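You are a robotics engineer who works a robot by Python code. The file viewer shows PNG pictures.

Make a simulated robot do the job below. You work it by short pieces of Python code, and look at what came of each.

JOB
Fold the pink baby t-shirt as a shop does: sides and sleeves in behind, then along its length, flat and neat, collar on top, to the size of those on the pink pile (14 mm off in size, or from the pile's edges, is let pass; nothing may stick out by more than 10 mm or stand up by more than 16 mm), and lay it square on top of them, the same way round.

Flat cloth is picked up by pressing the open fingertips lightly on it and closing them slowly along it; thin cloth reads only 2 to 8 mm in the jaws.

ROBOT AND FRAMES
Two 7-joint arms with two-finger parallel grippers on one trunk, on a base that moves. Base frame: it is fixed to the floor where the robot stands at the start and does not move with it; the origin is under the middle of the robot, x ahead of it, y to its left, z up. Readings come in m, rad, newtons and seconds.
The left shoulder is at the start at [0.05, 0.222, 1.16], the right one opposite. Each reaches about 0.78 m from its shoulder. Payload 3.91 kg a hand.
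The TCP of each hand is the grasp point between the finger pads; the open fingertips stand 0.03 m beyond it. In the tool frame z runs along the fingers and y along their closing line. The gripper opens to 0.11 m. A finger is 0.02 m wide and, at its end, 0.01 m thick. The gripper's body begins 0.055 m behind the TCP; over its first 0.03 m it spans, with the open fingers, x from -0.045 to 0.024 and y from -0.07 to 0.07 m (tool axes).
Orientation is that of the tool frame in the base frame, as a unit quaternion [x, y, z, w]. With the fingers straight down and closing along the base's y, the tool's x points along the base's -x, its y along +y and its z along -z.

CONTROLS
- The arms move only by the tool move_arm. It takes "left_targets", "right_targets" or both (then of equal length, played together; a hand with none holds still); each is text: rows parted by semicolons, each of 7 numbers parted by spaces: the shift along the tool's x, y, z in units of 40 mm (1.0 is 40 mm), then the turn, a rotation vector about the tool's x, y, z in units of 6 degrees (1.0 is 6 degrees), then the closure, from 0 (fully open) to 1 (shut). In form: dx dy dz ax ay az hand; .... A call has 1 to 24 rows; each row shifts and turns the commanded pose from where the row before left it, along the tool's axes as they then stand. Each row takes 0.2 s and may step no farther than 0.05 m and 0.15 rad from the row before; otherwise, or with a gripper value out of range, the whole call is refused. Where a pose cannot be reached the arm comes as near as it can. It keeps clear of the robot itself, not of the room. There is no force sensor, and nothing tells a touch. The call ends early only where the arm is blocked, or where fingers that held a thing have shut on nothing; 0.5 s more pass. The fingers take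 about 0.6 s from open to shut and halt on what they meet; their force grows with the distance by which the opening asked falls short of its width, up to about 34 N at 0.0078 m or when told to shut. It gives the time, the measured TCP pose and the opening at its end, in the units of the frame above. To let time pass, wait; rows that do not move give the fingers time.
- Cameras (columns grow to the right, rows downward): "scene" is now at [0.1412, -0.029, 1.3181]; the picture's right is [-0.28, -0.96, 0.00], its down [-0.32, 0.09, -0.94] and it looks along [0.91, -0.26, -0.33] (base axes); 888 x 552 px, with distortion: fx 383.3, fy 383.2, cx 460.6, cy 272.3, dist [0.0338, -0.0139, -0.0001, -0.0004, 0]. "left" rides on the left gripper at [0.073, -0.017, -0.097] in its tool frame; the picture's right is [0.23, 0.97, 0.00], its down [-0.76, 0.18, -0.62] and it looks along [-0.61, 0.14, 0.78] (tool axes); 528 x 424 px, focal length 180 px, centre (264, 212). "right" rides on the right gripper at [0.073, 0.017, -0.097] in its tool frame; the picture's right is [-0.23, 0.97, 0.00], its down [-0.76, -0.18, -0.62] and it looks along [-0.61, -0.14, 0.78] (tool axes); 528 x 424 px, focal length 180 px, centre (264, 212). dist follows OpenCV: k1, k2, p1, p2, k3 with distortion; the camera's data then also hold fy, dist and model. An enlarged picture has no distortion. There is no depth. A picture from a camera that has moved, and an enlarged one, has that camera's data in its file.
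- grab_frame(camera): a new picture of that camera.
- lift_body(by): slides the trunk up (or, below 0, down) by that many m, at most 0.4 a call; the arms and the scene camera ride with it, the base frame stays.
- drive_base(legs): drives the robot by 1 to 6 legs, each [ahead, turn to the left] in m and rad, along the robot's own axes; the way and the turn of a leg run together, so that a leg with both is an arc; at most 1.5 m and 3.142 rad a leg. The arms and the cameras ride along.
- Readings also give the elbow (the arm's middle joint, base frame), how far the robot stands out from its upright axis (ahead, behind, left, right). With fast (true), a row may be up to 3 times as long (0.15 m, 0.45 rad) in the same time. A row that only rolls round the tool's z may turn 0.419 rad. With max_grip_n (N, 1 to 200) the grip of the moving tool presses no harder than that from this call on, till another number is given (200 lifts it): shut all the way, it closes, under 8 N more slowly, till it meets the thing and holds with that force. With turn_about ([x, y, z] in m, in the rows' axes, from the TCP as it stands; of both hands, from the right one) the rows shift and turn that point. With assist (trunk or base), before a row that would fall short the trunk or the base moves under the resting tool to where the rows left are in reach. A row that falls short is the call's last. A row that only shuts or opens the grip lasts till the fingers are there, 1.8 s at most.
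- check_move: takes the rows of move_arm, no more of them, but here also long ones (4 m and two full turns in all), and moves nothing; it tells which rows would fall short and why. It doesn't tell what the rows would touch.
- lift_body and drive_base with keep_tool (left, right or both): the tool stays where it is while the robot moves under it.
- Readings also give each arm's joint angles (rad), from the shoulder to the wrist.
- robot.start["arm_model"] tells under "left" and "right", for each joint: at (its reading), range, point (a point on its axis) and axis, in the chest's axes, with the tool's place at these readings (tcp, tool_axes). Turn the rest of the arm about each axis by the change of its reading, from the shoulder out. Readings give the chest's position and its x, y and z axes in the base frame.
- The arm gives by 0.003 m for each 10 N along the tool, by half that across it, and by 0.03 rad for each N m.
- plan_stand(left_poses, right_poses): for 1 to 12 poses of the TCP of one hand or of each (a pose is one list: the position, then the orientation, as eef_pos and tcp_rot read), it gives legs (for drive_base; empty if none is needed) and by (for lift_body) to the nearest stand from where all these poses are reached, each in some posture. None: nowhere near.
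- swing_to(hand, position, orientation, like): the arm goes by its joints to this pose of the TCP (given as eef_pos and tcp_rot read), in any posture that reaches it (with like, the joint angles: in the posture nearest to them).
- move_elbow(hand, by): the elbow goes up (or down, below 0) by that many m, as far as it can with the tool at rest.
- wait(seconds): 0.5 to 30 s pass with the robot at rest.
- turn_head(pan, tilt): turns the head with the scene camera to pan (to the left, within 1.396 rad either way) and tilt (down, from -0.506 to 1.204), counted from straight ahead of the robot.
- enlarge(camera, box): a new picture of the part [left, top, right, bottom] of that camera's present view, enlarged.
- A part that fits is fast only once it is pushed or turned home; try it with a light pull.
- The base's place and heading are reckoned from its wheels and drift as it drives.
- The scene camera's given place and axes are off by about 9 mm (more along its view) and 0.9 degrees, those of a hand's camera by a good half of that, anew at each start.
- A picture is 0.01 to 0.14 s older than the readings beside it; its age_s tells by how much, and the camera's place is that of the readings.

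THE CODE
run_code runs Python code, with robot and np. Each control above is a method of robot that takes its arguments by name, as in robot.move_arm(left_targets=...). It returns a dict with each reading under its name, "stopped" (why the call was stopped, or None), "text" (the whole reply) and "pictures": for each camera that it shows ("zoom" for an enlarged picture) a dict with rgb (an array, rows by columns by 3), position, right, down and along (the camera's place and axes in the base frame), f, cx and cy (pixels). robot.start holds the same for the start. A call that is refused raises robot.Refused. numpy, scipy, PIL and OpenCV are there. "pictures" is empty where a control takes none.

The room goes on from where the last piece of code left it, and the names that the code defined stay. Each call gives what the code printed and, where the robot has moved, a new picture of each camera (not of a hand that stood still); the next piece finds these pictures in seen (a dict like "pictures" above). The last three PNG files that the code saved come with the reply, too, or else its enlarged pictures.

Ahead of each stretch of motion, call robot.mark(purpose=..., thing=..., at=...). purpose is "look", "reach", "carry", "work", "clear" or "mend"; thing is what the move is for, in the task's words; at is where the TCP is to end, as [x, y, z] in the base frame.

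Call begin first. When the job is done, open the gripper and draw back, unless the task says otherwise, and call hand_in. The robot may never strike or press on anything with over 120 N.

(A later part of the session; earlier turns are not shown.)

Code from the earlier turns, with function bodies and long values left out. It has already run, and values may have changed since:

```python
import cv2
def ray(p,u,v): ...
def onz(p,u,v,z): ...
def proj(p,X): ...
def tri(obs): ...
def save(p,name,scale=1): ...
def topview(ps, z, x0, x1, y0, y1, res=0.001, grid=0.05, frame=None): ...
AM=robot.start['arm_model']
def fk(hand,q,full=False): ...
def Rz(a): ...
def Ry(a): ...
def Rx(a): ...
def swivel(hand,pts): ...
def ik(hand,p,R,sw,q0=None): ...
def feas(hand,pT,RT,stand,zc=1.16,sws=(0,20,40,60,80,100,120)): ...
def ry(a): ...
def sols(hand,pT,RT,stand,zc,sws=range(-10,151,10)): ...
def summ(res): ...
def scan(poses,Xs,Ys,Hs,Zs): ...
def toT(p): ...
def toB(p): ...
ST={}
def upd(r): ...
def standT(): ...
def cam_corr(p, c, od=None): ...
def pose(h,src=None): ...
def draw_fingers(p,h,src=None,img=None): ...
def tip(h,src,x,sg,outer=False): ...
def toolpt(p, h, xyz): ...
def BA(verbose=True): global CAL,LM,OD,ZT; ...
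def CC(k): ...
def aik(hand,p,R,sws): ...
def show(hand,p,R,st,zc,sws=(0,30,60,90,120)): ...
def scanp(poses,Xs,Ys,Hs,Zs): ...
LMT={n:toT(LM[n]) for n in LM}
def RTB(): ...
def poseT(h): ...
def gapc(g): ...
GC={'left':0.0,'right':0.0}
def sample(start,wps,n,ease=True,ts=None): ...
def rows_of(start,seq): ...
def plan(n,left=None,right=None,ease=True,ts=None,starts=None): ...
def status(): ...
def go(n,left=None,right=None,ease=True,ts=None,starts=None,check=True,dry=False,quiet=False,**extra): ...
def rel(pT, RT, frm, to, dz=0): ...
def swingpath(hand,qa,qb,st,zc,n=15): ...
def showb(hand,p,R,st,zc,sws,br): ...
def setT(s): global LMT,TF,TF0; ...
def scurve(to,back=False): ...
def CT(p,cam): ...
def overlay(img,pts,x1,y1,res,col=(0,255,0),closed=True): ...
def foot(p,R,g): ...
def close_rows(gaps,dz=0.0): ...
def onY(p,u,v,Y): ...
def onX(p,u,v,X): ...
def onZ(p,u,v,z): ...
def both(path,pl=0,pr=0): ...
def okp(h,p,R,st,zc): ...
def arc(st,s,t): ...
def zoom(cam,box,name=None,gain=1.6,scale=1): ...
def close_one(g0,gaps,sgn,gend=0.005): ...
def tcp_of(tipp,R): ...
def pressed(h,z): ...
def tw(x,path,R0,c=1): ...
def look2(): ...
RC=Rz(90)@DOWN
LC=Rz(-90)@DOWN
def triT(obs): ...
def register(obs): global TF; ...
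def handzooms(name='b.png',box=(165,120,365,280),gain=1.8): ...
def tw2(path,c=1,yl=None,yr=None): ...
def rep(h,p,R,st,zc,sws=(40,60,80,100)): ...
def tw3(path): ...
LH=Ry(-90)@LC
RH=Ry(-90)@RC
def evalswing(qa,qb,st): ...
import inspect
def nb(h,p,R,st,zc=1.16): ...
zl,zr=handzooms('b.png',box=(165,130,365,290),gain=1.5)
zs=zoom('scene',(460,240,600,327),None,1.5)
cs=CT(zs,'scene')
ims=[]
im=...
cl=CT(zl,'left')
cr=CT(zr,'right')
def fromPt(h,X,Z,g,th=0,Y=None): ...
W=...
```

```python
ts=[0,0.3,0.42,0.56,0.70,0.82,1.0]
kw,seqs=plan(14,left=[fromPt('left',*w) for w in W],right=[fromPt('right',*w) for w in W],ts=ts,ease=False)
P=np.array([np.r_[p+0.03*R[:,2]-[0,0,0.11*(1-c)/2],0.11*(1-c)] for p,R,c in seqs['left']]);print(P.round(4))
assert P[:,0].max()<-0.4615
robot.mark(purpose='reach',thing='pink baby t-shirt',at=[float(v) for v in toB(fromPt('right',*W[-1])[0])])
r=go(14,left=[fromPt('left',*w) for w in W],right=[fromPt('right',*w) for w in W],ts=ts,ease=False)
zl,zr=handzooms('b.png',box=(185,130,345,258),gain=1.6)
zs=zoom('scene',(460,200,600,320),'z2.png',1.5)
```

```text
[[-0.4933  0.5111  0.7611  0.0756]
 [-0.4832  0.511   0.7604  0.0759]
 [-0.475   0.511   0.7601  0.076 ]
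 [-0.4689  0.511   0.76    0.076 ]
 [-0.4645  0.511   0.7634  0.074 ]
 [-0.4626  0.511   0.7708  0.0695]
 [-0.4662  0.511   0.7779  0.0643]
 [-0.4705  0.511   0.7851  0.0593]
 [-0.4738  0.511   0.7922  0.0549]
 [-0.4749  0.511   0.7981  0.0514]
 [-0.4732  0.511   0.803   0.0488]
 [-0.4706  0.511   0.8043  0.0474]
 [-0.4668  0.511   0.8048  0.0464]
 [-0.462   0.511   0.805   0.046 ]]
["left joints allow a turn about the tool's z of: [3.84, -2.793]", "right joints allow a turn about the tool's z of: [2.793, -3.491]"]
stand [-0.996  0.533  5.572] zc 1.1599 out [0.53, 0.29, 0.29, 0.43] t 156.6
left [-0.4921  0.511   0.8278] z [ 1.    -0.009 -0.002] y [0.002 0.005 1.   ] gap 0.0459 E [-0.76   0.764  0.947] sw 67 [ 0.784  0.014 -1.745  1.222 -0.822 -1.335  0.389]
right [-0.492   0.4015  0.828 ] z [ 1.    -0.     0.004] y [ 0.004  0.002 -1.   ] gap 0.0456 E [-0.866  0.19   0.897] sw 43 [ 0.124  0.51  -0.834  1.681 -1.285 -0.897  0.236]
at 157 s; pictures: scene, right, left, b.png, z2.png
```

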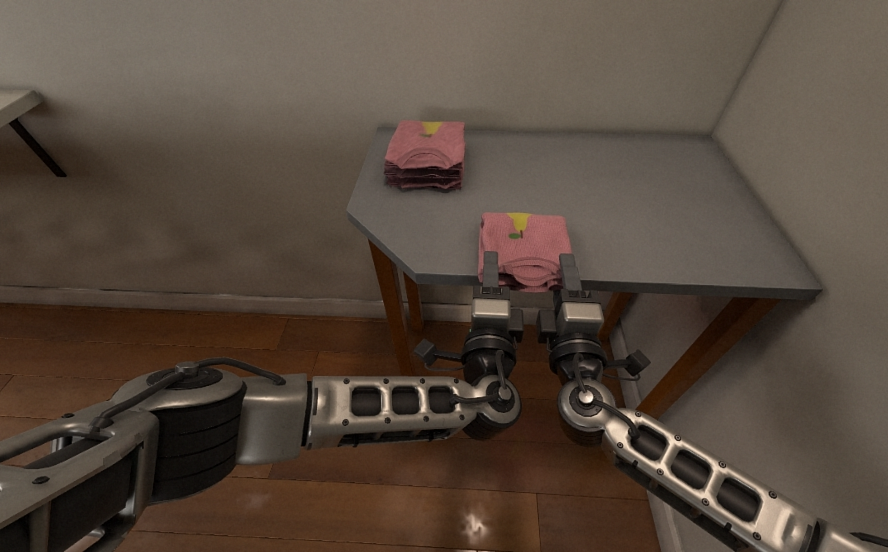

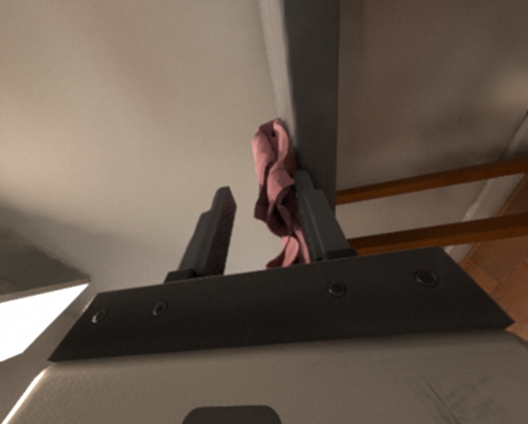

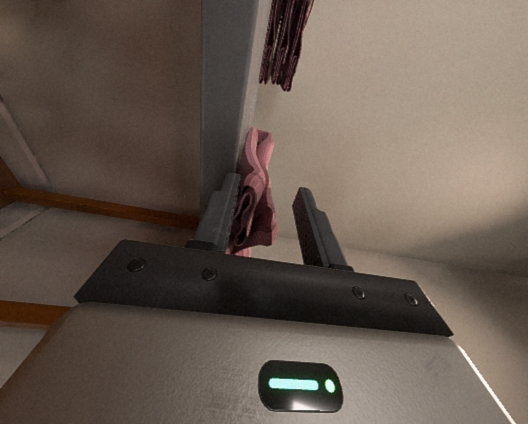

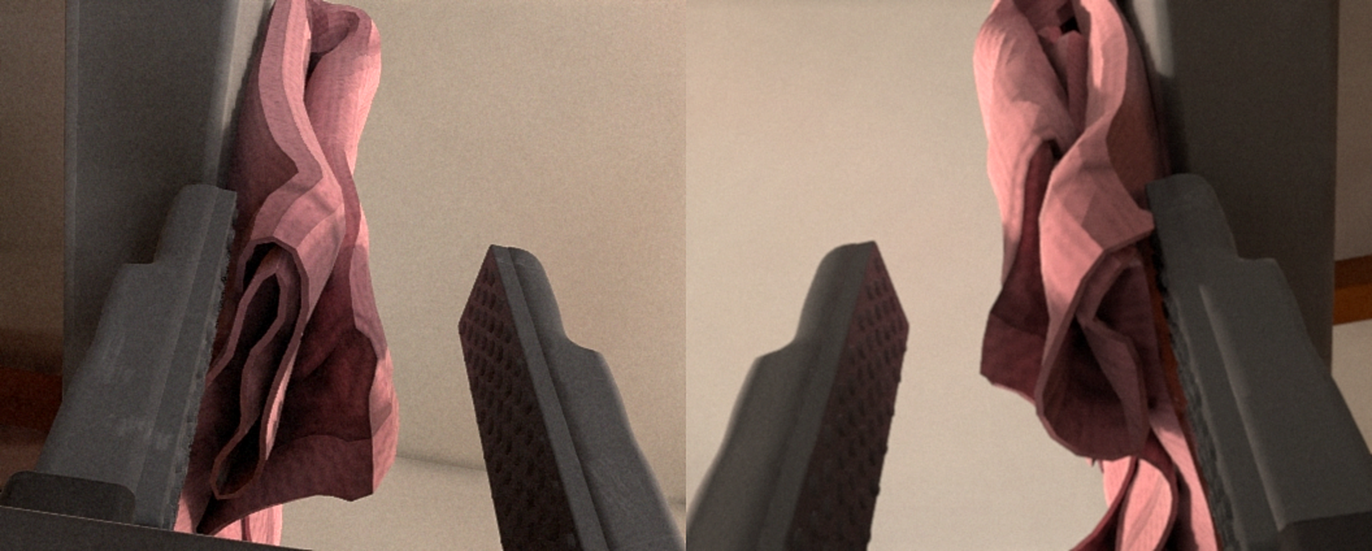

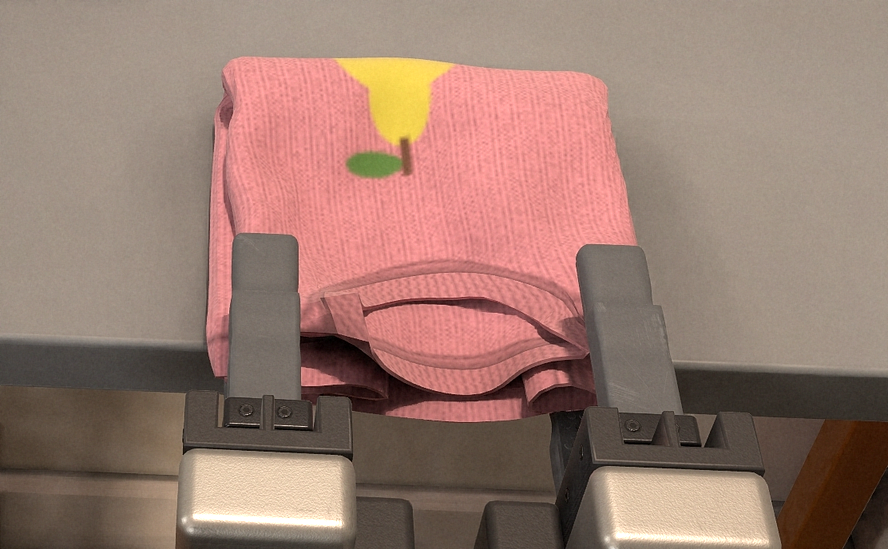

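```python
cl=CT(zl,'left');cr=CT(zr,'right');cs=CT(zs,'scene')
for nm,(u,v),Y in(('Lfingertip',(237,192),0.521),('Lhem corner',(262,242),0.528),('L arch',(310,170),0.528),('L flap end',(222,497),0.485),('L shoulder',(355,330),0.515),('L collar',(358,498),0.49)):
    print(nm,np.round(onY(cl,u/1.3,v/1.3,Y),4))
for nm,(u,v),Y in(('Rfingertip',(1148,186),0.392),('Rhem corner',(1152,225),0.385),('Rhem corner2',(1105,250),0.385),('R arch',(1085,150),0.382),('R shoulder',(1050,142),0.380),('R collar',(982,372),0.405),('R flap end',(1075,445),0.42)):
    print(nm,np.round(onY(cr,(u-686)/1.3,v/1.3,Y),4))
zl2=zoom('left',(215,110,315,260));zr2=zoom('right',(225,110,325,260))
save(np.hstack([np.clip(zl2['rgb']*2.0,0,255),np.clip(zr2['rgb']*2.0,0,255)]).astype(np.uint8),'b.png',1.3)
```

```text
Lfingertip [-0.4647  0.521   0.8031]
Lhem corner [-0.4909  0.528   0.8085]
L arch [-0.4649  0.528   0.8146]
L flap end [-0.5017  0.485   0.8099]
L shoulder [-0.4898  0.515   0.8253]
L collar [-0.5017  0.49    0.8318]
Rfingertip [-0.4661  0.392   0.8046]
Rhem corner [-0.4902  0.385   0.8062]
Rhem corner2 [-0.4939  0.385   0.8127]
R arch [-0.47    0.382   0.8131]
R shoulder [-0.4691  0.38    0.818 ]
R collar [-0.4887  0.405   0.8344]
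R flap end [-0.4922  0.42    0.8232]
at 157 s; pictures: b.png
```

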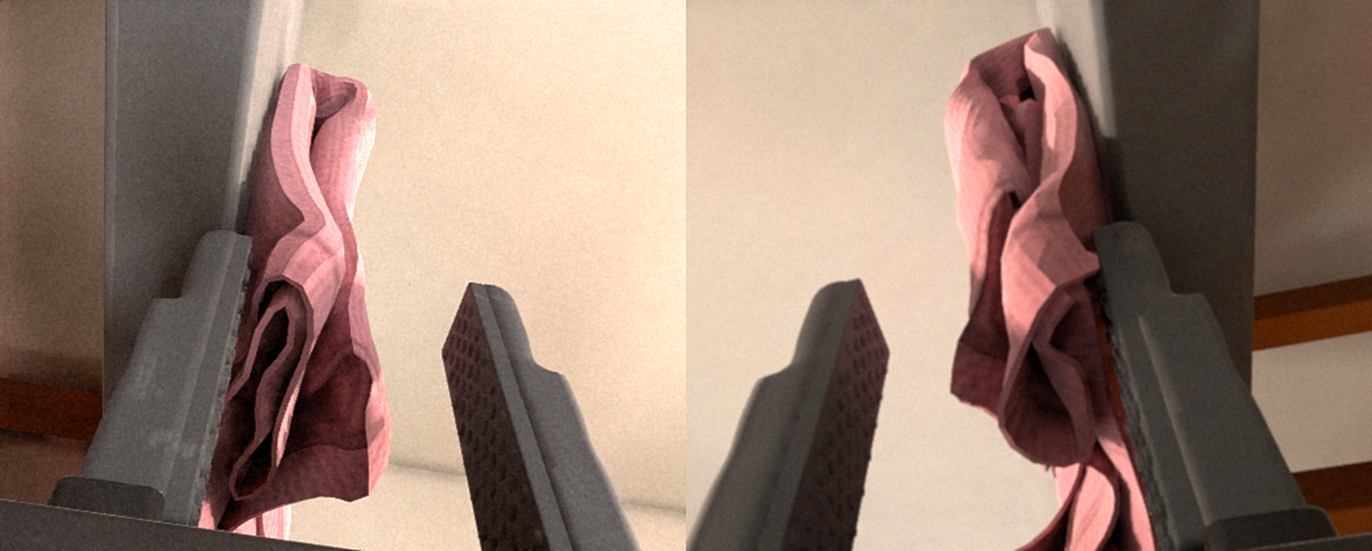

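```python
def rows_from(h,lst):
    s=(*poseT(h),GC[h]);return rows_of(s,lst)
def seq(h,Xe):
    X0=-0.462
    tab=[(0.0,0.8075,0.044,5),(0.15,0.8105,0.041,11),(0.45,0.8125,0.037,17),(0.8,0.813,0.032,22),(1,0.813,0.027,25),(1,0.813,0.021,25),(1,0.813,0.015,25)]
    out=[fromPt(h,X0+(Xe-X0)*u,z,g,th) for u,z,g,th in tab]
    p,R,_=fromPt(h,Xe,0.8125,0.008,25);out.append((p,R,1.0));out.append((p,R,1.0))
    return out
sl,sr=seq('left',-0.458),seq('right',-0.453)
kw=dict(left_targets=rows_from('left',sl),right_targets=rows_from('right',sr))
c=robot.check_move(**kw);print(c['text'])
assert 'every row is in reach' in c['text']
robot.mark(purpose='reach',thing='pink baby t-shirt',at=[float(v) for v in toB(sr[-1][0])])
r=upd(robot.move_arm(**kw));GC['left']=GC['right']=1.0;print(r['stopped']);status()
zl,zr=handzooms('b.png',box=(185,120,345,248),gain=1.8)
zs=zoom('scene',(460,200,600,320),'z2.png',1.5)
```

```text
every row is in reach
None
stand [-0.996  0.533  5.572] zc 1.161 out [0.54, 0.29, 0.29, 0.44] t 158.7
left [-0.4836  0.5108  0.8288] z [ 0.906  0.004 -0.423] y [0.423 0.001 0.906] gap 0.0078 E [-0.746  0.779  0.963] sw 62 [ 0.845  0.059 -1.564  1.407 -0.3   -1.271  0.019]
right [-0.4786  0.4017  0.828 ] z [ 0.907  0.002 -0.421] y [-0.421 -0.004 -0.907] gap 0.0077 E [-0.836  0.18   0.911] sw 45 [ 0.239  0.555 -0.785  1.859 -0.454 -1.005 -0.37 ]
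at 159 s; pictures: scene, right, left, b.png, z2.png
```

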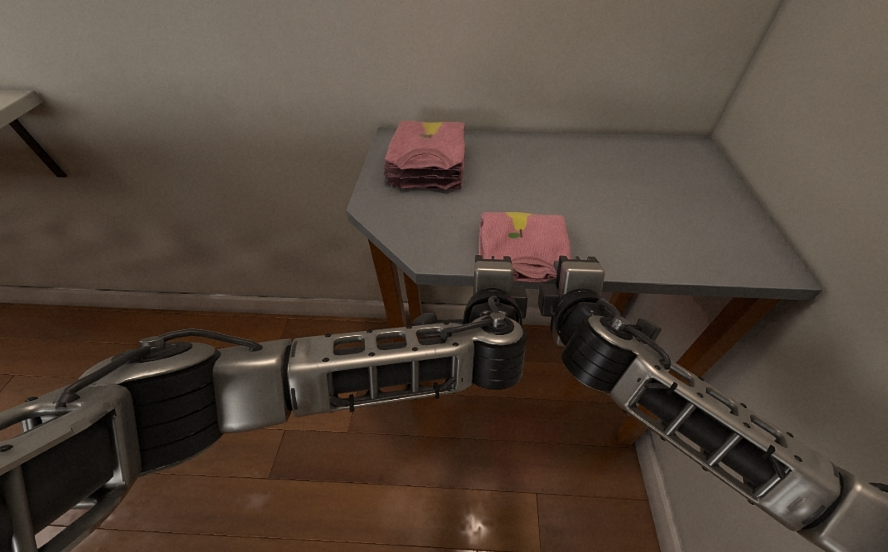

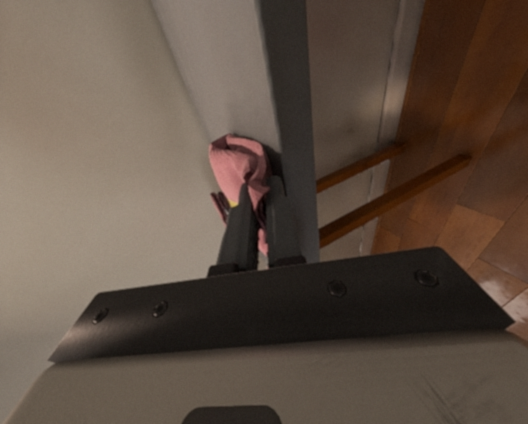

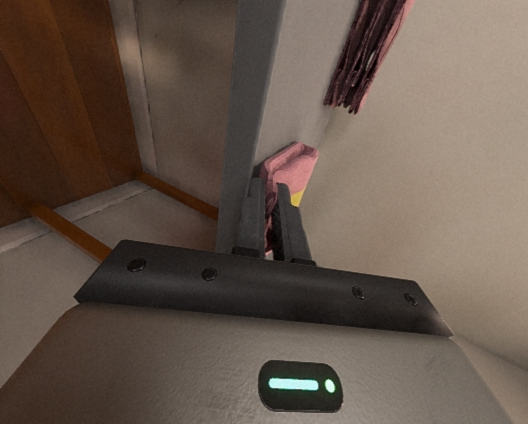

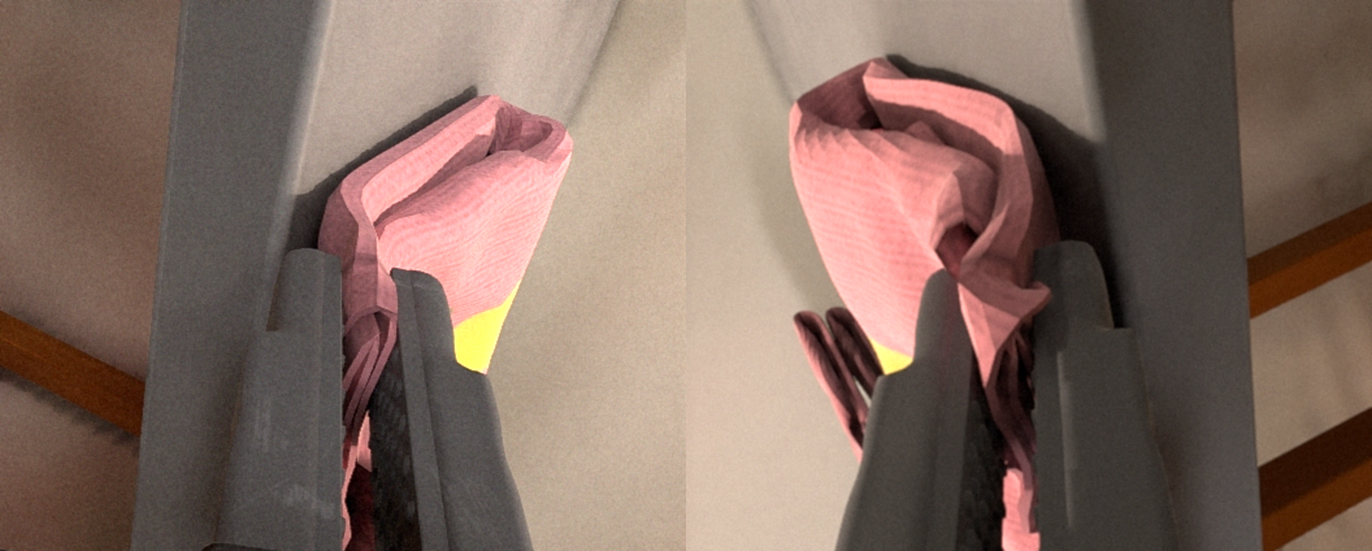

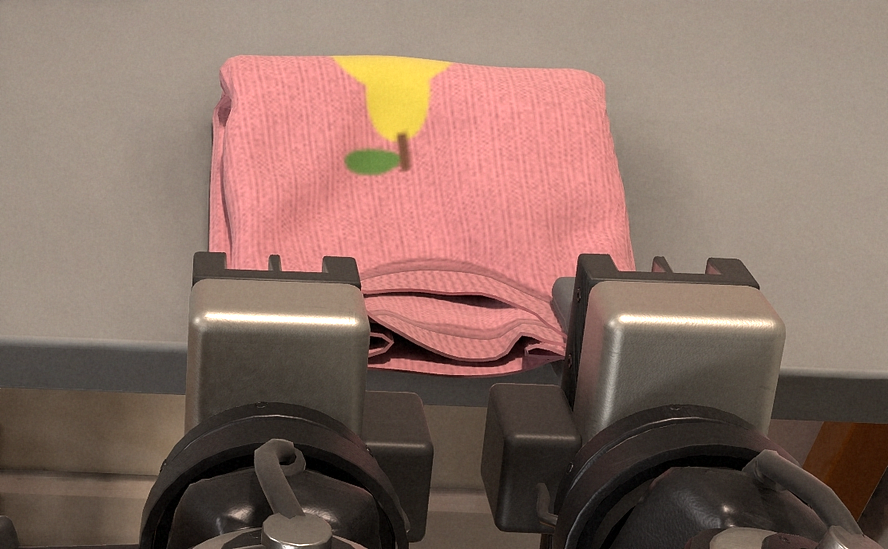

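```python
GRIP={h:poseT(h) for h in('left','right')}
for h in GRIP:print(h,(GRIP[h][0]+0.03*GRIP[h][1][:,2]).round(4))
st=standT()
def tipPose(h,X,Y,Z,th,c=1.0,yaw=0):
    R=Rz(yaw)@Ry(-(90-th))@(LC if h=='left' else RC);return (np.array([X,Y,Z])-0.03*R[:,2],R,c)
for s,t in((0.25,0),(0.27,0),(0.25,5),(0.28,5)):
  S=arc(st,s,t);print('stand',np.round(S,3))
  for X,Z,th in((-0.08,1.03,60),(-0.08,1.03,45),(-0.085,0.99,55),(-0.16,0.94,40),(-0.20,0.875,25)):
    a=tipPose('left',X,0.70,Z,th);b=tipPose('right',X,0.591,Z,th)
    ra,rb=nb('left',a[0],a[1],S),nb('right',b[0],b[1],S)
    print('  ',X,Z,th,summ(ra),summ(rb),[ (r[0],r[1].round(2).tolist()) for r in ra if r[0]==60],[ (r[0],r[1].round(2).tolist()) for r in rb if r[0]==60])
print(AM['right']['range'])
```

```text
left [-0.4564  0.5109  0.8161]
right [-0.4514  0.4018  0.8154]
stand [-0.748  0.557  5.572]
   -0.08 1.03 60 -10..140 D0.54 0..150 D0.55 [(60, [1.45, 0.15, -1.03, 0.95, 0.86, -1.47, -1.01])] [(60, [1.47, -0.02, -1.05, 0.85, 0.74, -1.53, -0.76])]
   -0.08 1.03 45 -10..140 D0.49 0..150 D0.51 [(60, [1.3, 0.28, -1.03, 1.29, 0.64, -1.34, -0.83])] [(60, [1.33, 0.09, -1.07, 1.19, 0.48, -1.48, -0.59])]
   -0.085 0.99 55 -10..140 D0.52 0..150 D0.53 [(60, [1.31, 0.23, -1.05, 1.14, 0.75, -1.38, -0.91])] [(60, [1.34, 0.05, -1.08, 1.04, 0.62, -1.48, -0.65])]
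   -0.16 0.94 40 -10..140 D0.41 0..150 D0.44 [(60, [0.98, 0.47, -1.07, 1.74, 0.36, -1.32, -0.6])] [(60, [1.06, 0.22, -1.2, 1.61, 0.23, -1.55, -0.33])]
   -0.2 0.875 25 0..130 D0.38 10..140 D0.42 [(60, [0.7, 0.55, -1.19, 1.86, -0.2, -1.12, -0.3])] [(60, [0.85, 0.26, -1.4, 1.68, -0.25, -1.48, -0.09])]
stand [-0.728  0.559  5.572]
   -0.08 1.03 60 -10..150 D0.52 0..150 D0.53 [(60, [1.41, 0.2, -1.02, 1.1, 0.85, -1.52, -0.94])] [(60, [1.43, 0.04, -1.05, 1.01, 0.74, -1.6, -0.69])]
   -0.08 1.03 45 -10..140 D0.47 0..150 D0.49 [(60, [1.28, 0.32, -1.02, 1.41, 0.63, -1.39, -0.79])] [(60, [1.31, 0.13, -1.07, 1.31, 0.48, -1.54, -0.55])]
   -0.085 0.99 55 -10..140 D0.50 0..150 D0.51 [(60, [1.28, 0.27, -1.04, 1.27, 0.74, -1.43, -0.86])] [(60, [1.31, 0.1, -1.08, 1.17, 0.62, -1.54, -0.6])]
   -0.16 0.94 40 0..140 D0.39 0..150 D0.42 [(60, [0.96, 0.49, -1.08, 1.83, 0.34, -1.37, -0.57])] [(60, [1.04, 0.23, -1.21, 1.69, 0.22, -1.6, -0.31])]
   -0.2 0.875 25 0..130 D0.37 10..140 D0.41 [(60, [0.68, 0.58, -1.2, 1.93, -0.23, -1.17, -0.28])] [(60, [0.84, 0.27, -1.43, 1.75, -0.26, -1.54, -0.07])]
stand [-0.749  0.568 10.572]
   -0.08 1.03 60 0..150 D0.56 -10..150 D0.53 [(60, [1.5, -0.05, -1.05, 0.72, 0.87, -1.39, -1.08])] [(60, [1.42, 0.17, -1.03, 1.05, 0.75, -1.6, -0.7])]
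   -0.08 1.03 45 0..150 D0.51 -10..150 D0.48 [(60, [1.34, 0.12, -1.06, 1.14, 0.64, -1.28, -0.87])] [(60, [1.3, 0.25, -1.04, 1.34, 0.49, -1.54, -0.57])]
   -0.085 0.99 55 0..150 D0.54 -10..140 D0.50 [(60, [1.36, 0.05, -1.08, 0.96, 0.76, -1.32, -0.96])] [(60, [1.3, 0.22, -1.05, 1.21, 0.63, -1.54, -0.61])]
   -0.16 0.94 40 -10..140 D0.43 0..140 D0.41 [(60, [1.04, 0.33, -1.14, 1.63, 0.36, -1.29, -0.61])] [(60, [1.02, 0.36, -1.15, 1.72, 0.22, -1.59, -0.32])]
   -0.2 0.875 25 0..130 D0.40 0..140 D0.40 [(60, [0.78, 0.43, -1.27, 1.76, -0.18, -1.1, -0.3])] [(60, [0.8, 0.38, -1.34, 1.79, -0.27, -1.52, -0.08])]
stand [-0.719  0.572 10.572]
   -0.08 1.03 60 0..150 D0.53 -10..140 D0.50 [(60, [1.44, 0.05, -1.04, 0.99, 0.85, -1.49, -0.96])] [(60, [1.38, 0.23, -1.02, 1.25, 0.75, -1.69, -0.62])]
   -0.08 1.03 45 0..150 D0.49 0..140 D0.46 [(60, [1.3, 0.18, -1.06, 1.32, 0.62, -1.37, -0.79])] [(60, [1.26, 0.3, -1.04, 1.5, 0.48, -1.63, -0.51])]
   -0.085 0.99 55 0..150 D0.51 -10..150 D0.48 [(60, [1.31, 0.12, -1.08, 1.17, 0.74, -1.41, -0.87])] [(60, [1.26, 0.28, -1.05, 1.38, 0.62, -1.62, -0.55])]
   -0.16 0.94 40 0..140 D0.40 10..150 D0.39 [(60, [1.01, 0.36, -1.15, 1.76, 0.34, -1.36, -0.56])] [(60, [0.99, 0.38, -1.16, 1.84, 0.21, -1.67, -0.28])]
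   -0.2 0.875 25 0..130 D0.38 0..140 D0.38 [(60, [0.75, 0.47, -1.31, 1.87, -0.22, -1.17, -0.27])] [(60, [0.78, 0.4, -1.39, 1.89, -0.29, -1.6, -0.05])]
[[-1.15192, 2.96706], [-0.40143, 2.56563], [-2.56563, 2.56563], [0.03491, 2.51327], [-2.86234, 2.86234], [-2.00713, 2.00713], [-3.00197, 3.00197]]
at 159 s; pictures: none, as the robot has not moved
```

```python
def both(X,Yc,Z,th,c=1.0,yaw=0,dx=0.005,dy=0.109):
    o=Rz(yaw)@np.array([-dx/2,dy/2,0])
    return tipPose('left',X+o[0],Yc+o[1],Z,th,c,yaw),tipPose('right',X-o[0],Yc-o[1],Z,th,c,yaw)
def go2(n,ws,**k):
    ps=[both(*w) for w in ws];return go(n,left=[p[0] for p in ps],right=[p[1] for p in ps],**k)
ws=[(-0.446,0.4563,0.86,36),(-0.42,0.4563,0.905,46)]
robot.mark(purpose='carry',thing='pink baby t-shirt',at=[float(v) for v in toB(both(-0.205,0.645,0.875,25)[1][0])])
r=go2(8,ws)
zl,zr=handzooms('b.png',box=(185,100,385,260),gain=1.8)
zs=zoom('scene',(440,160,620,290),'z2.png',1.5)
```

```text
["left joints allow a turn about the tool's z of: [2.967, -2.793]", "right joints allow a turn about the tool's z of: [2.269, -3.491]"]
stand [-0.996  0.533  5.572] zc 1.1609 out [0.58, 0.29, 0.29, 0.43] t 160.8
left [-0.4432  0.511   0.9261] z [ 0.695 -0.001 -0.719] y [ 0.719 -0.     0.695] gap 0.0078 E [-0.702  0.768  1.027] sw 60 [ 1.084  0.007 -1.283  1.393  0.33  -1.419 -0.403]
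right [-0.4385  0.4026  0.9279] z [ 0.694 -0.001 -0.72 ] y [-0.72  -0.002 -0.694] gap 0.0075 E [-0.744  0.199  0.955] sw 44 [ 0.63   0.51  -0.668  1.881  0.251 -1.494 -0.763]
at 163 s; pictures: scene, right, left, b.png, z2.png
```

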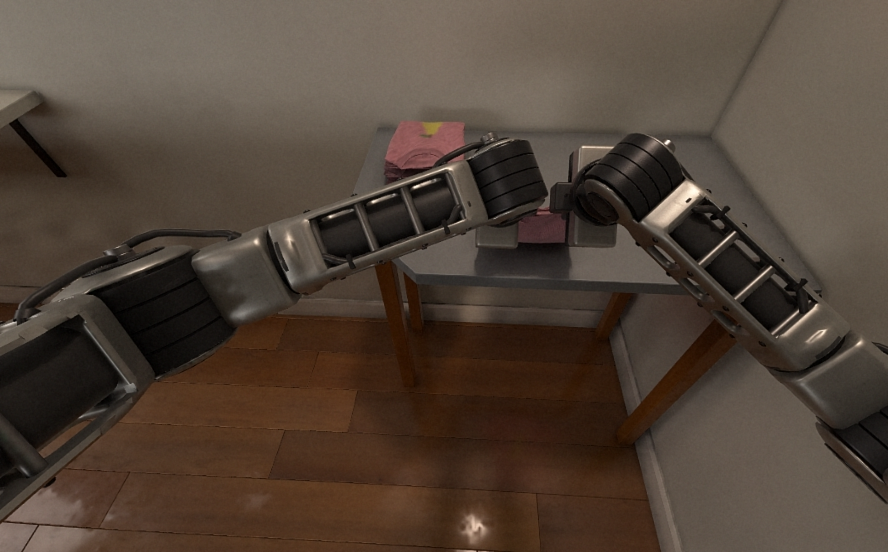

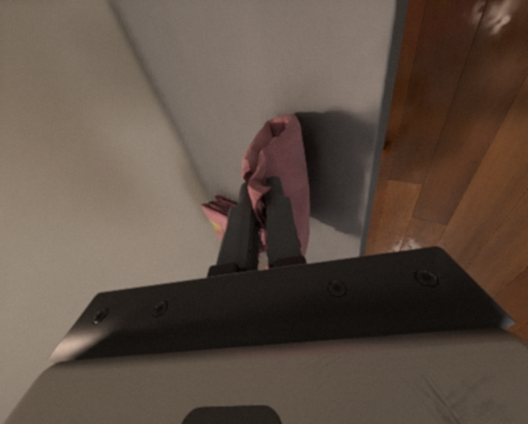

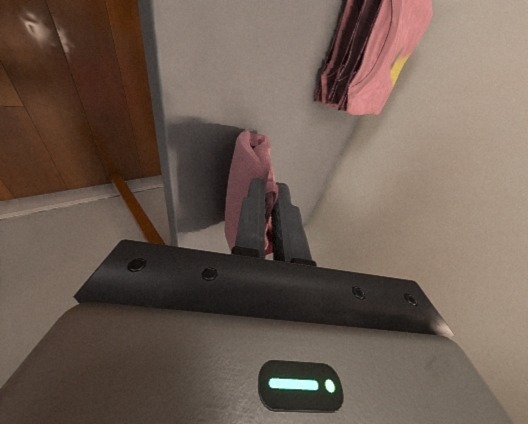

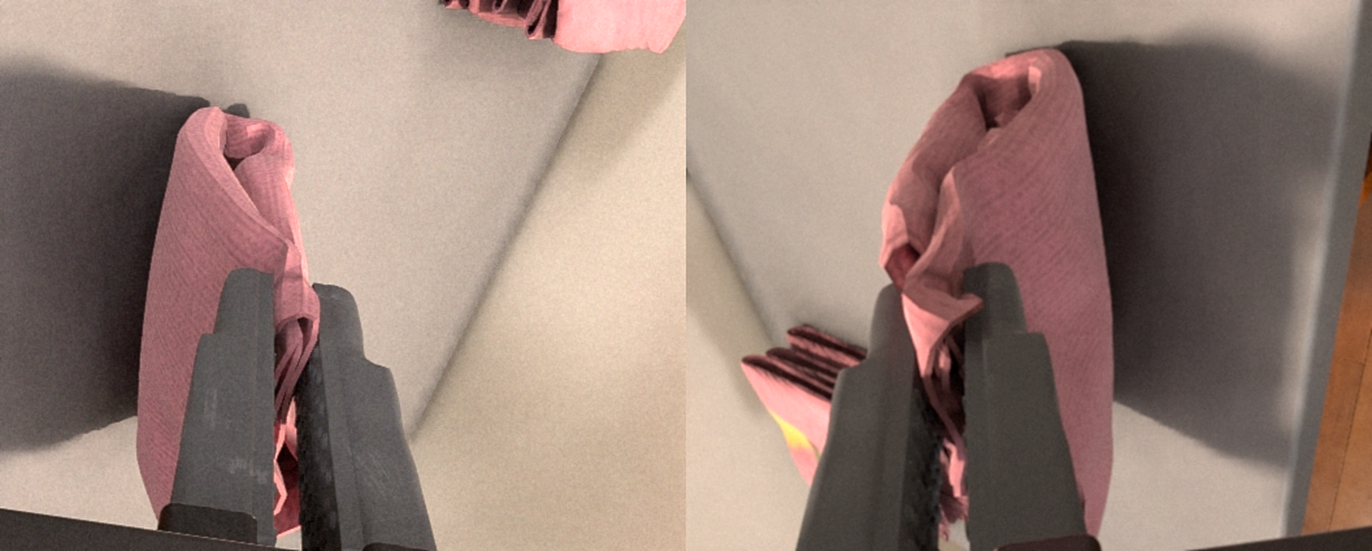

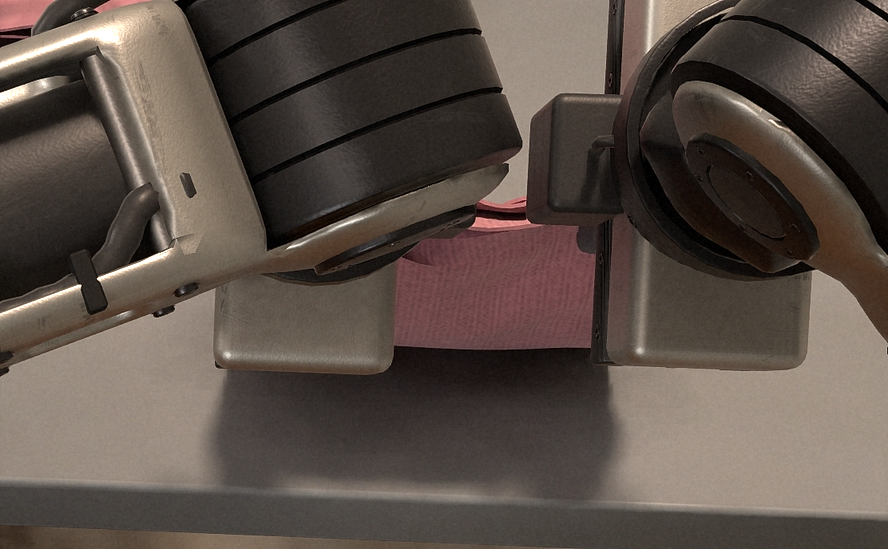

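```python
ws=[(-0.40,0.460,0.965,53),(-0.39,0.52,1.012,56),(-0.39,0.620,1.025,56)]
r=go2(14,ws)
zl,zr=handzooms('b.png',box=(165,60,365,220),gain=1.6)
assert min(ST['left_finger_gap'],ST['right_finger_gap'])>0.005
pre={h:robot.grab_frame(camera=h)['pictures'][h] for h in('left','right')}
```

```text
["left joints allow a turn about the tool's z of: [2.443, -2.618]", "right joints allow a turn about the tool's z of: [2.443, -2.618]"]
stand [-0.996  0.533  5.572] zc 1.1609 out [0.63, 0.29, 0.37, 0.29] t 167.9
left [-0.4088  0.674   1.0507] z [ 0.557  0.007 -0.831] y [ 0.831 -0.004  0.557] gap 0.0078 E [-0.698  0.86   1.087] sw 57 [ 1.272  0.304 -0.953  1.452  0.74  -1.625 -0.819]
right [-0.4029  0.565   1.0494] z [ 0.563 -0.005 -0.827] y [-0.827  0.006 -0.563] gap 0.0075 E [-0.648  0.36   1.059] sw 40 [ 1.175 -0.005 -0.77   1.325  0.351 -1.794 -0.733]
at 168 s; pictures: scene, right, left, b.png
```

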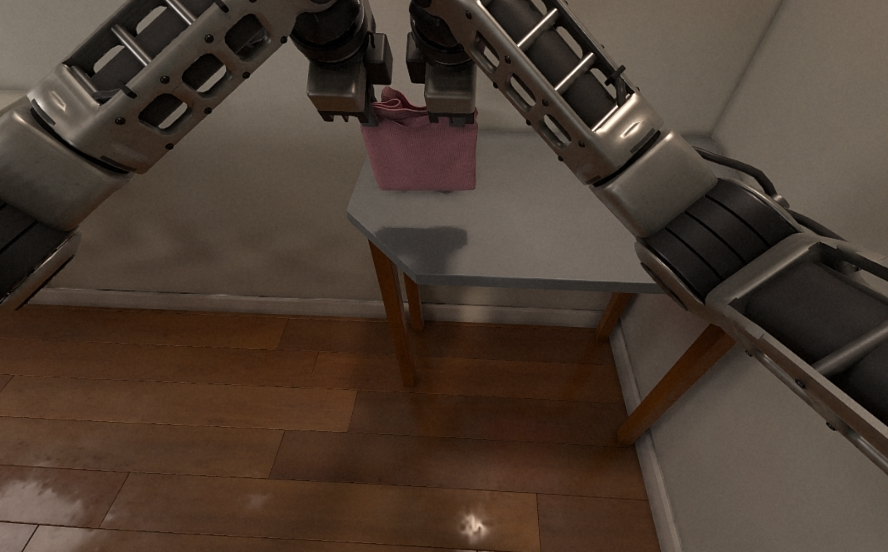

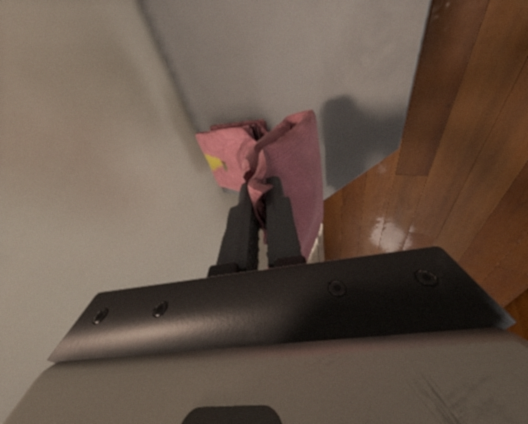

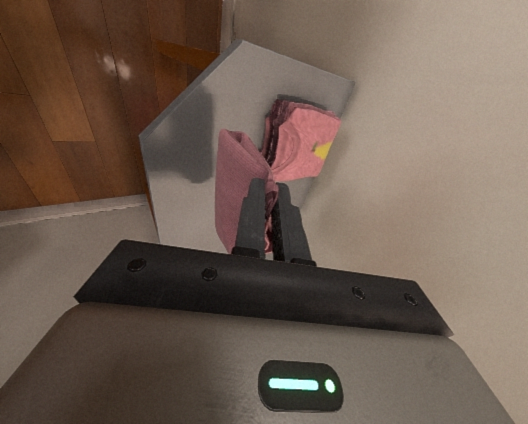

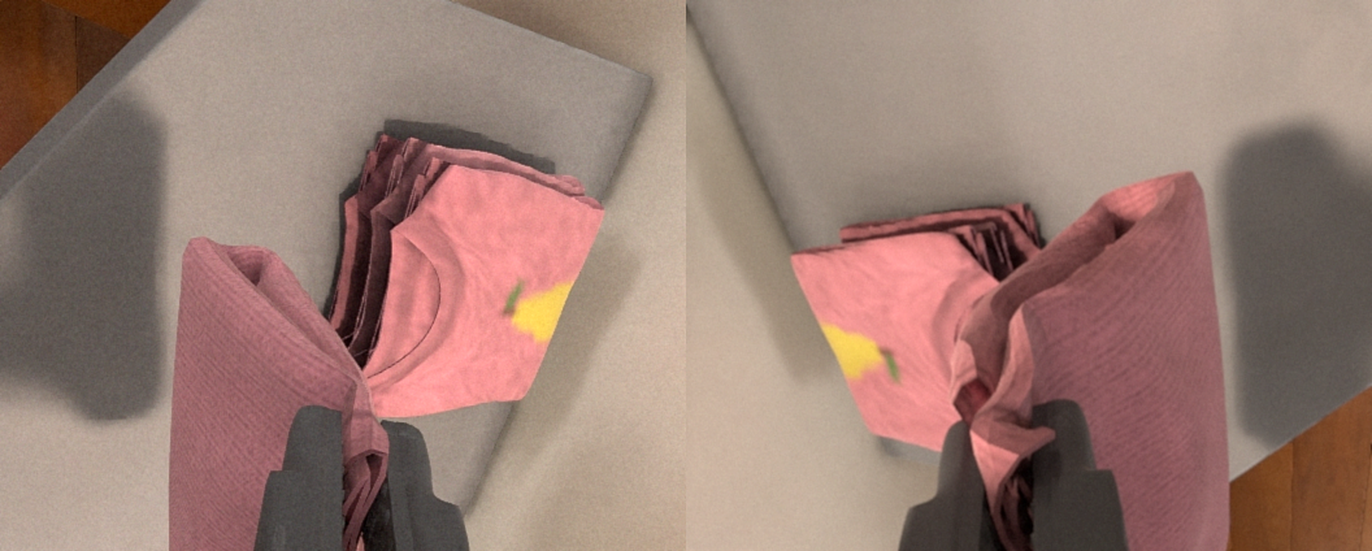

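```python
cl=CT(zl,'left');cr=CT(zr,'right')
L=lambda u,v:(cl,u/1.3,v/1.3);Rr=lambda u,v:(cr,(u-686)/1.3,v/1.3)
print('foldL',triT([L(604,210),Rr(872,434)]));print('foldR',triT([L(524,398),Rr(792,256)]))
print('leaf',triT([L(512,302),Rr(893,370)]))
for nm,u,v in(('foldL',604,210),('foldR',524,398),('shL',452,167),('pcL',392,231),('pcR',366,378),('leaf',512,302)):
    print(nm,toT(onZ(*L(u,v),0.856)).round(4))
for nm,u,v in(('foldR',792,256),('foldL',872,434),('shR',955,235),('leaf',893,370)):
    print(nm,toT(onZ(*Rr(u,v),0.856)).round(4))
for nm,u,v in(('A',243,40),('E',355,82),('B',139,134)):
    print(nm,toT(onZ(CT(pre['left'],'left'),u,v,0.798)).round(4))
zs=zoom('scene',(335,70,535,210),'z2.png',1.8)
print('pk L',onY(*L(195,240),0.692).round(4),onY(*L(275,255),0.692).round(4),'pk R',onY(*Rr(1190,172),0.543).round(4),onY(*Rr(1110,190),0.543).round(4))
```

```text
foldL (array([-0.0926,  0.7036,  0.864 ]), array([0.0006, 0.0006]))
foldR (array([-0.0885,  0.571 ,  0.8625]), array([0.0019, 0.0019]))
leaf (array([-0.1478,  0.6457,  0.8654]), array([0.0007, 0.0007]))
foldL [0.3424 1.4259 0.856 ]
foldR [0.2109 1.3881 0.856 ]
shL [0.3163 1.5668 0.856 ]
pcL [0.2775 1.5863 0.856 ]
pcR [0.1984 1.5568 0.856 ]
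leaf [0.2702 1.4644 0.856 ]
foldR [0.2159 1.3969 0.856 ]
foldL [0.3492 1.4303 0.856 ]
shR [0.1763 1.5367 0.856 ]
leaf [0.2786 1.4693 0.856 ]
A [0.3582 1.6673 0.798 ]
E [0.4343 1.371  0.798 ]
B [0.1869 1.7777 0.798 ]
pk L [-0.3942  0.692   0.9347] [-0.3721  0.692   0.9448] pk R [-0.3759  0.543   0.9017] [-0.3525  0.543   0.9122]
at 168 s; pictures: z2.png
```

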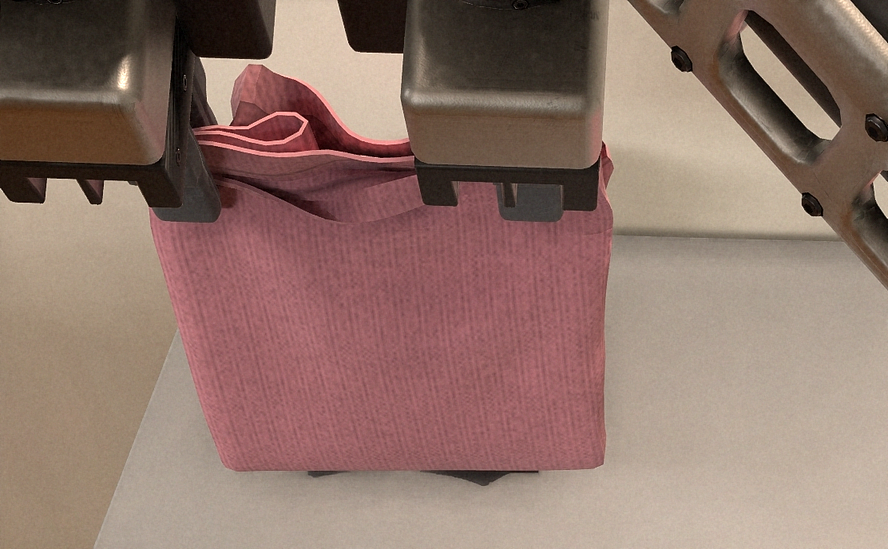

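```python
for nm,u,v in(('foldL',604,210),('foldR',524,398),('shL',452,167),('pcL',392,231),('pcR',366,378),('leaf',512,302)):
    print(nm,onZ(*L(u,v),0.856).round(4))
for nm,u,v in(('foldR',792,256),('foldL',872,434),('shR',955,235),('leaf',893,370)):
    print(nm,onZ(*Rr(u,v),0.856).round(4))
for nm,u,v in(('A',243,40),('E',355,82),('B',139,134)):
    print(nm,onZ(CT(pre['left'],'left'),u,v,0.798).round(4))
cs=CT(zs,'scene')
print(onX(cs,228,470,-0.385).round(4),onX(cs,603,467,-0.385).round(4))
print(triT([(cs,228,470),L(195,240)]),triT([(cs,603,467),Rr(1190,172)]))
robot.mark(purpose='carry',thing='pink baby t-shirt',at=[float(v) for v in toB(both(-0.205,0.645,0.875,25)[1][0])])
r=upd(robot.drive_base(legs=[[0.25,0.0]]));print(r['stopped']);status()
```

```text
foldL [-0.0792  0.7022  0.856 ]
foldR [-0.0749  0.5654  0.856 ]
shL [-0.2222  0.7114  0.856 ]
pcL [-0.2506  0.6787  0.856 ]
pcR [-0.2414  0.5948  0.856 ]
leaf [-0.1343  0.6417  0.856 ]
foldR [-0.0822  0.5724  0.856 ]
foldL [-0.0818  0.7098  0.856 ]
shR [-0.2274  0.5684  0.856 ]
leaf [-0.1369  0.651   0.856 ]
A [-0.3094  0.7767  0.798 ]
E [-0.0034  0.7778  0.798 ]
B [-0.4584  0.6378  0.798 ]
[-0.385   0.6818  0.9054] [-0.385   0.5373  0.9124]
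(array([-0.3797,  0.6828,  0.9021]), array([0.0007, 0.0007])) (array([-0.38  ,  0.5392,  0.9096]), array([0.0021, 0.0021]))
None
stand [-0.742  0.557  5.973] zc 1.1609 out [0.63, 0.29, 0.37, 0.29] t 170.5
left [-0.1542  0.7014  1.0507] z [ 0.556  0.011 -0.831] y [0.831 0.002 0.556] gap 0.0078 E [-0.443  0.886  1.087] sw 57 [ 1.272  0.302 -0.953  1.452  0.738 -1.627 -0.817]
right [-0.1481  0.5929  1.0498] z [ 0.557 -0.001 -0.83 ] y [-0.83   0.003 -0.557] gap 0.0075 E [-0.392  0.387  1.06 ] sw 40 [ 1.175 -0.005 -0.768  1.325  0.354 -1.796 -0.735]
at 171 s; pictures: scene, right, left
```

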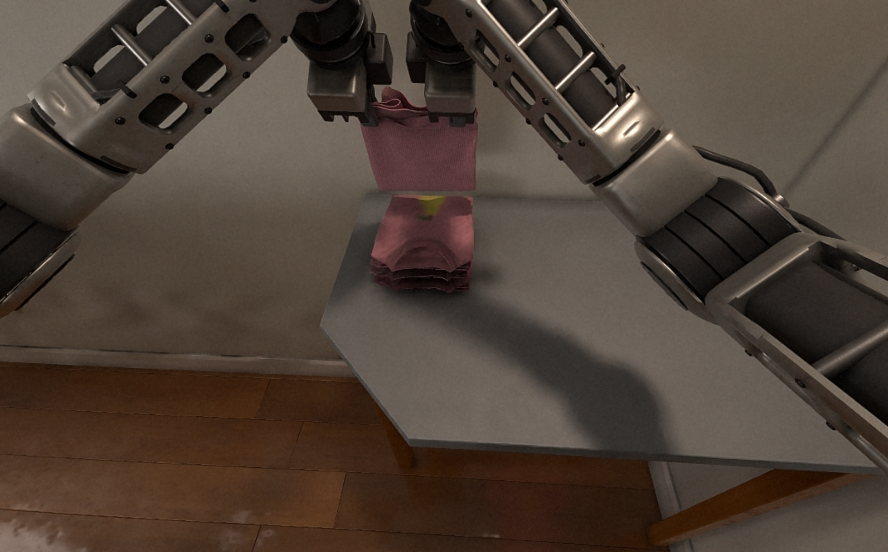

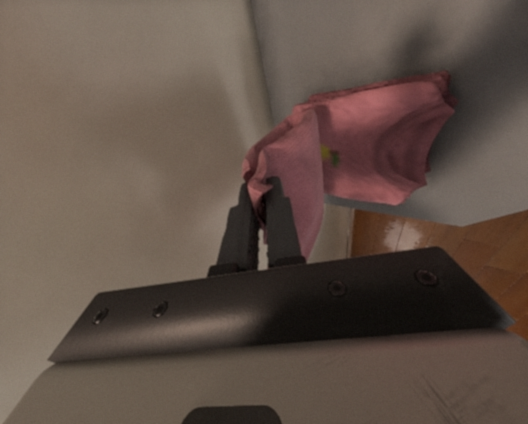

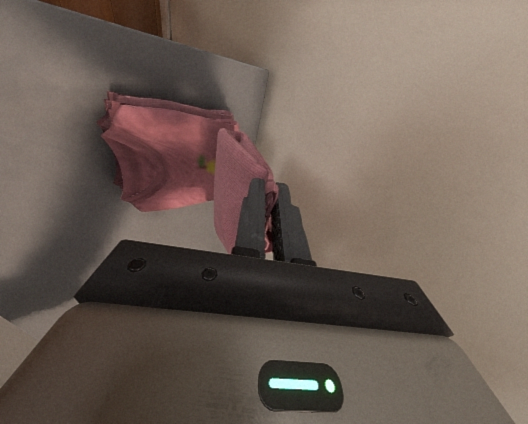

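```python
z1=zoom('scene',(305,160,545,340),'z1.png',1.9,1.5)
z2=zoom('scene',(360,400,480,475),'z2.png',1.6)
zl=zoom('left',(90,60,290,220));zr=zoom('right',(270,55,470,215))
save(np.hstack([np.clip(zl['rgb']*1.9,0,255),np.clip(zr['rgb']*1.9,0,255)]).astype(np.uint8),'b.png',1.3)
c1=CT(z1,'scene');c2=CT(z2,'scene')
print({n:(1.5*proj(c1,toB(LMT[n]))[0]).round(0).tolist() for n in ['A','E','pcL','pcR','pleaf','psL','pbL','pbR']},proj(c2,toB(LMT['B']))[0])
```

```text
{'A': [191.0, 758.0], 'E': [403.0, 154.0], 'pcL': [520.0, 512.0], 'pcR': [788.0, 516.0], 'pleaf': [662.0, 266.0], 'psL': [421.0, 440.0], 'pbL': [527.0, 601.0], 'pbR': [784.0, 612.0]} [370.2242 297.7663]
at 172 s; pictures: z1.png, z2.png, b.png
```

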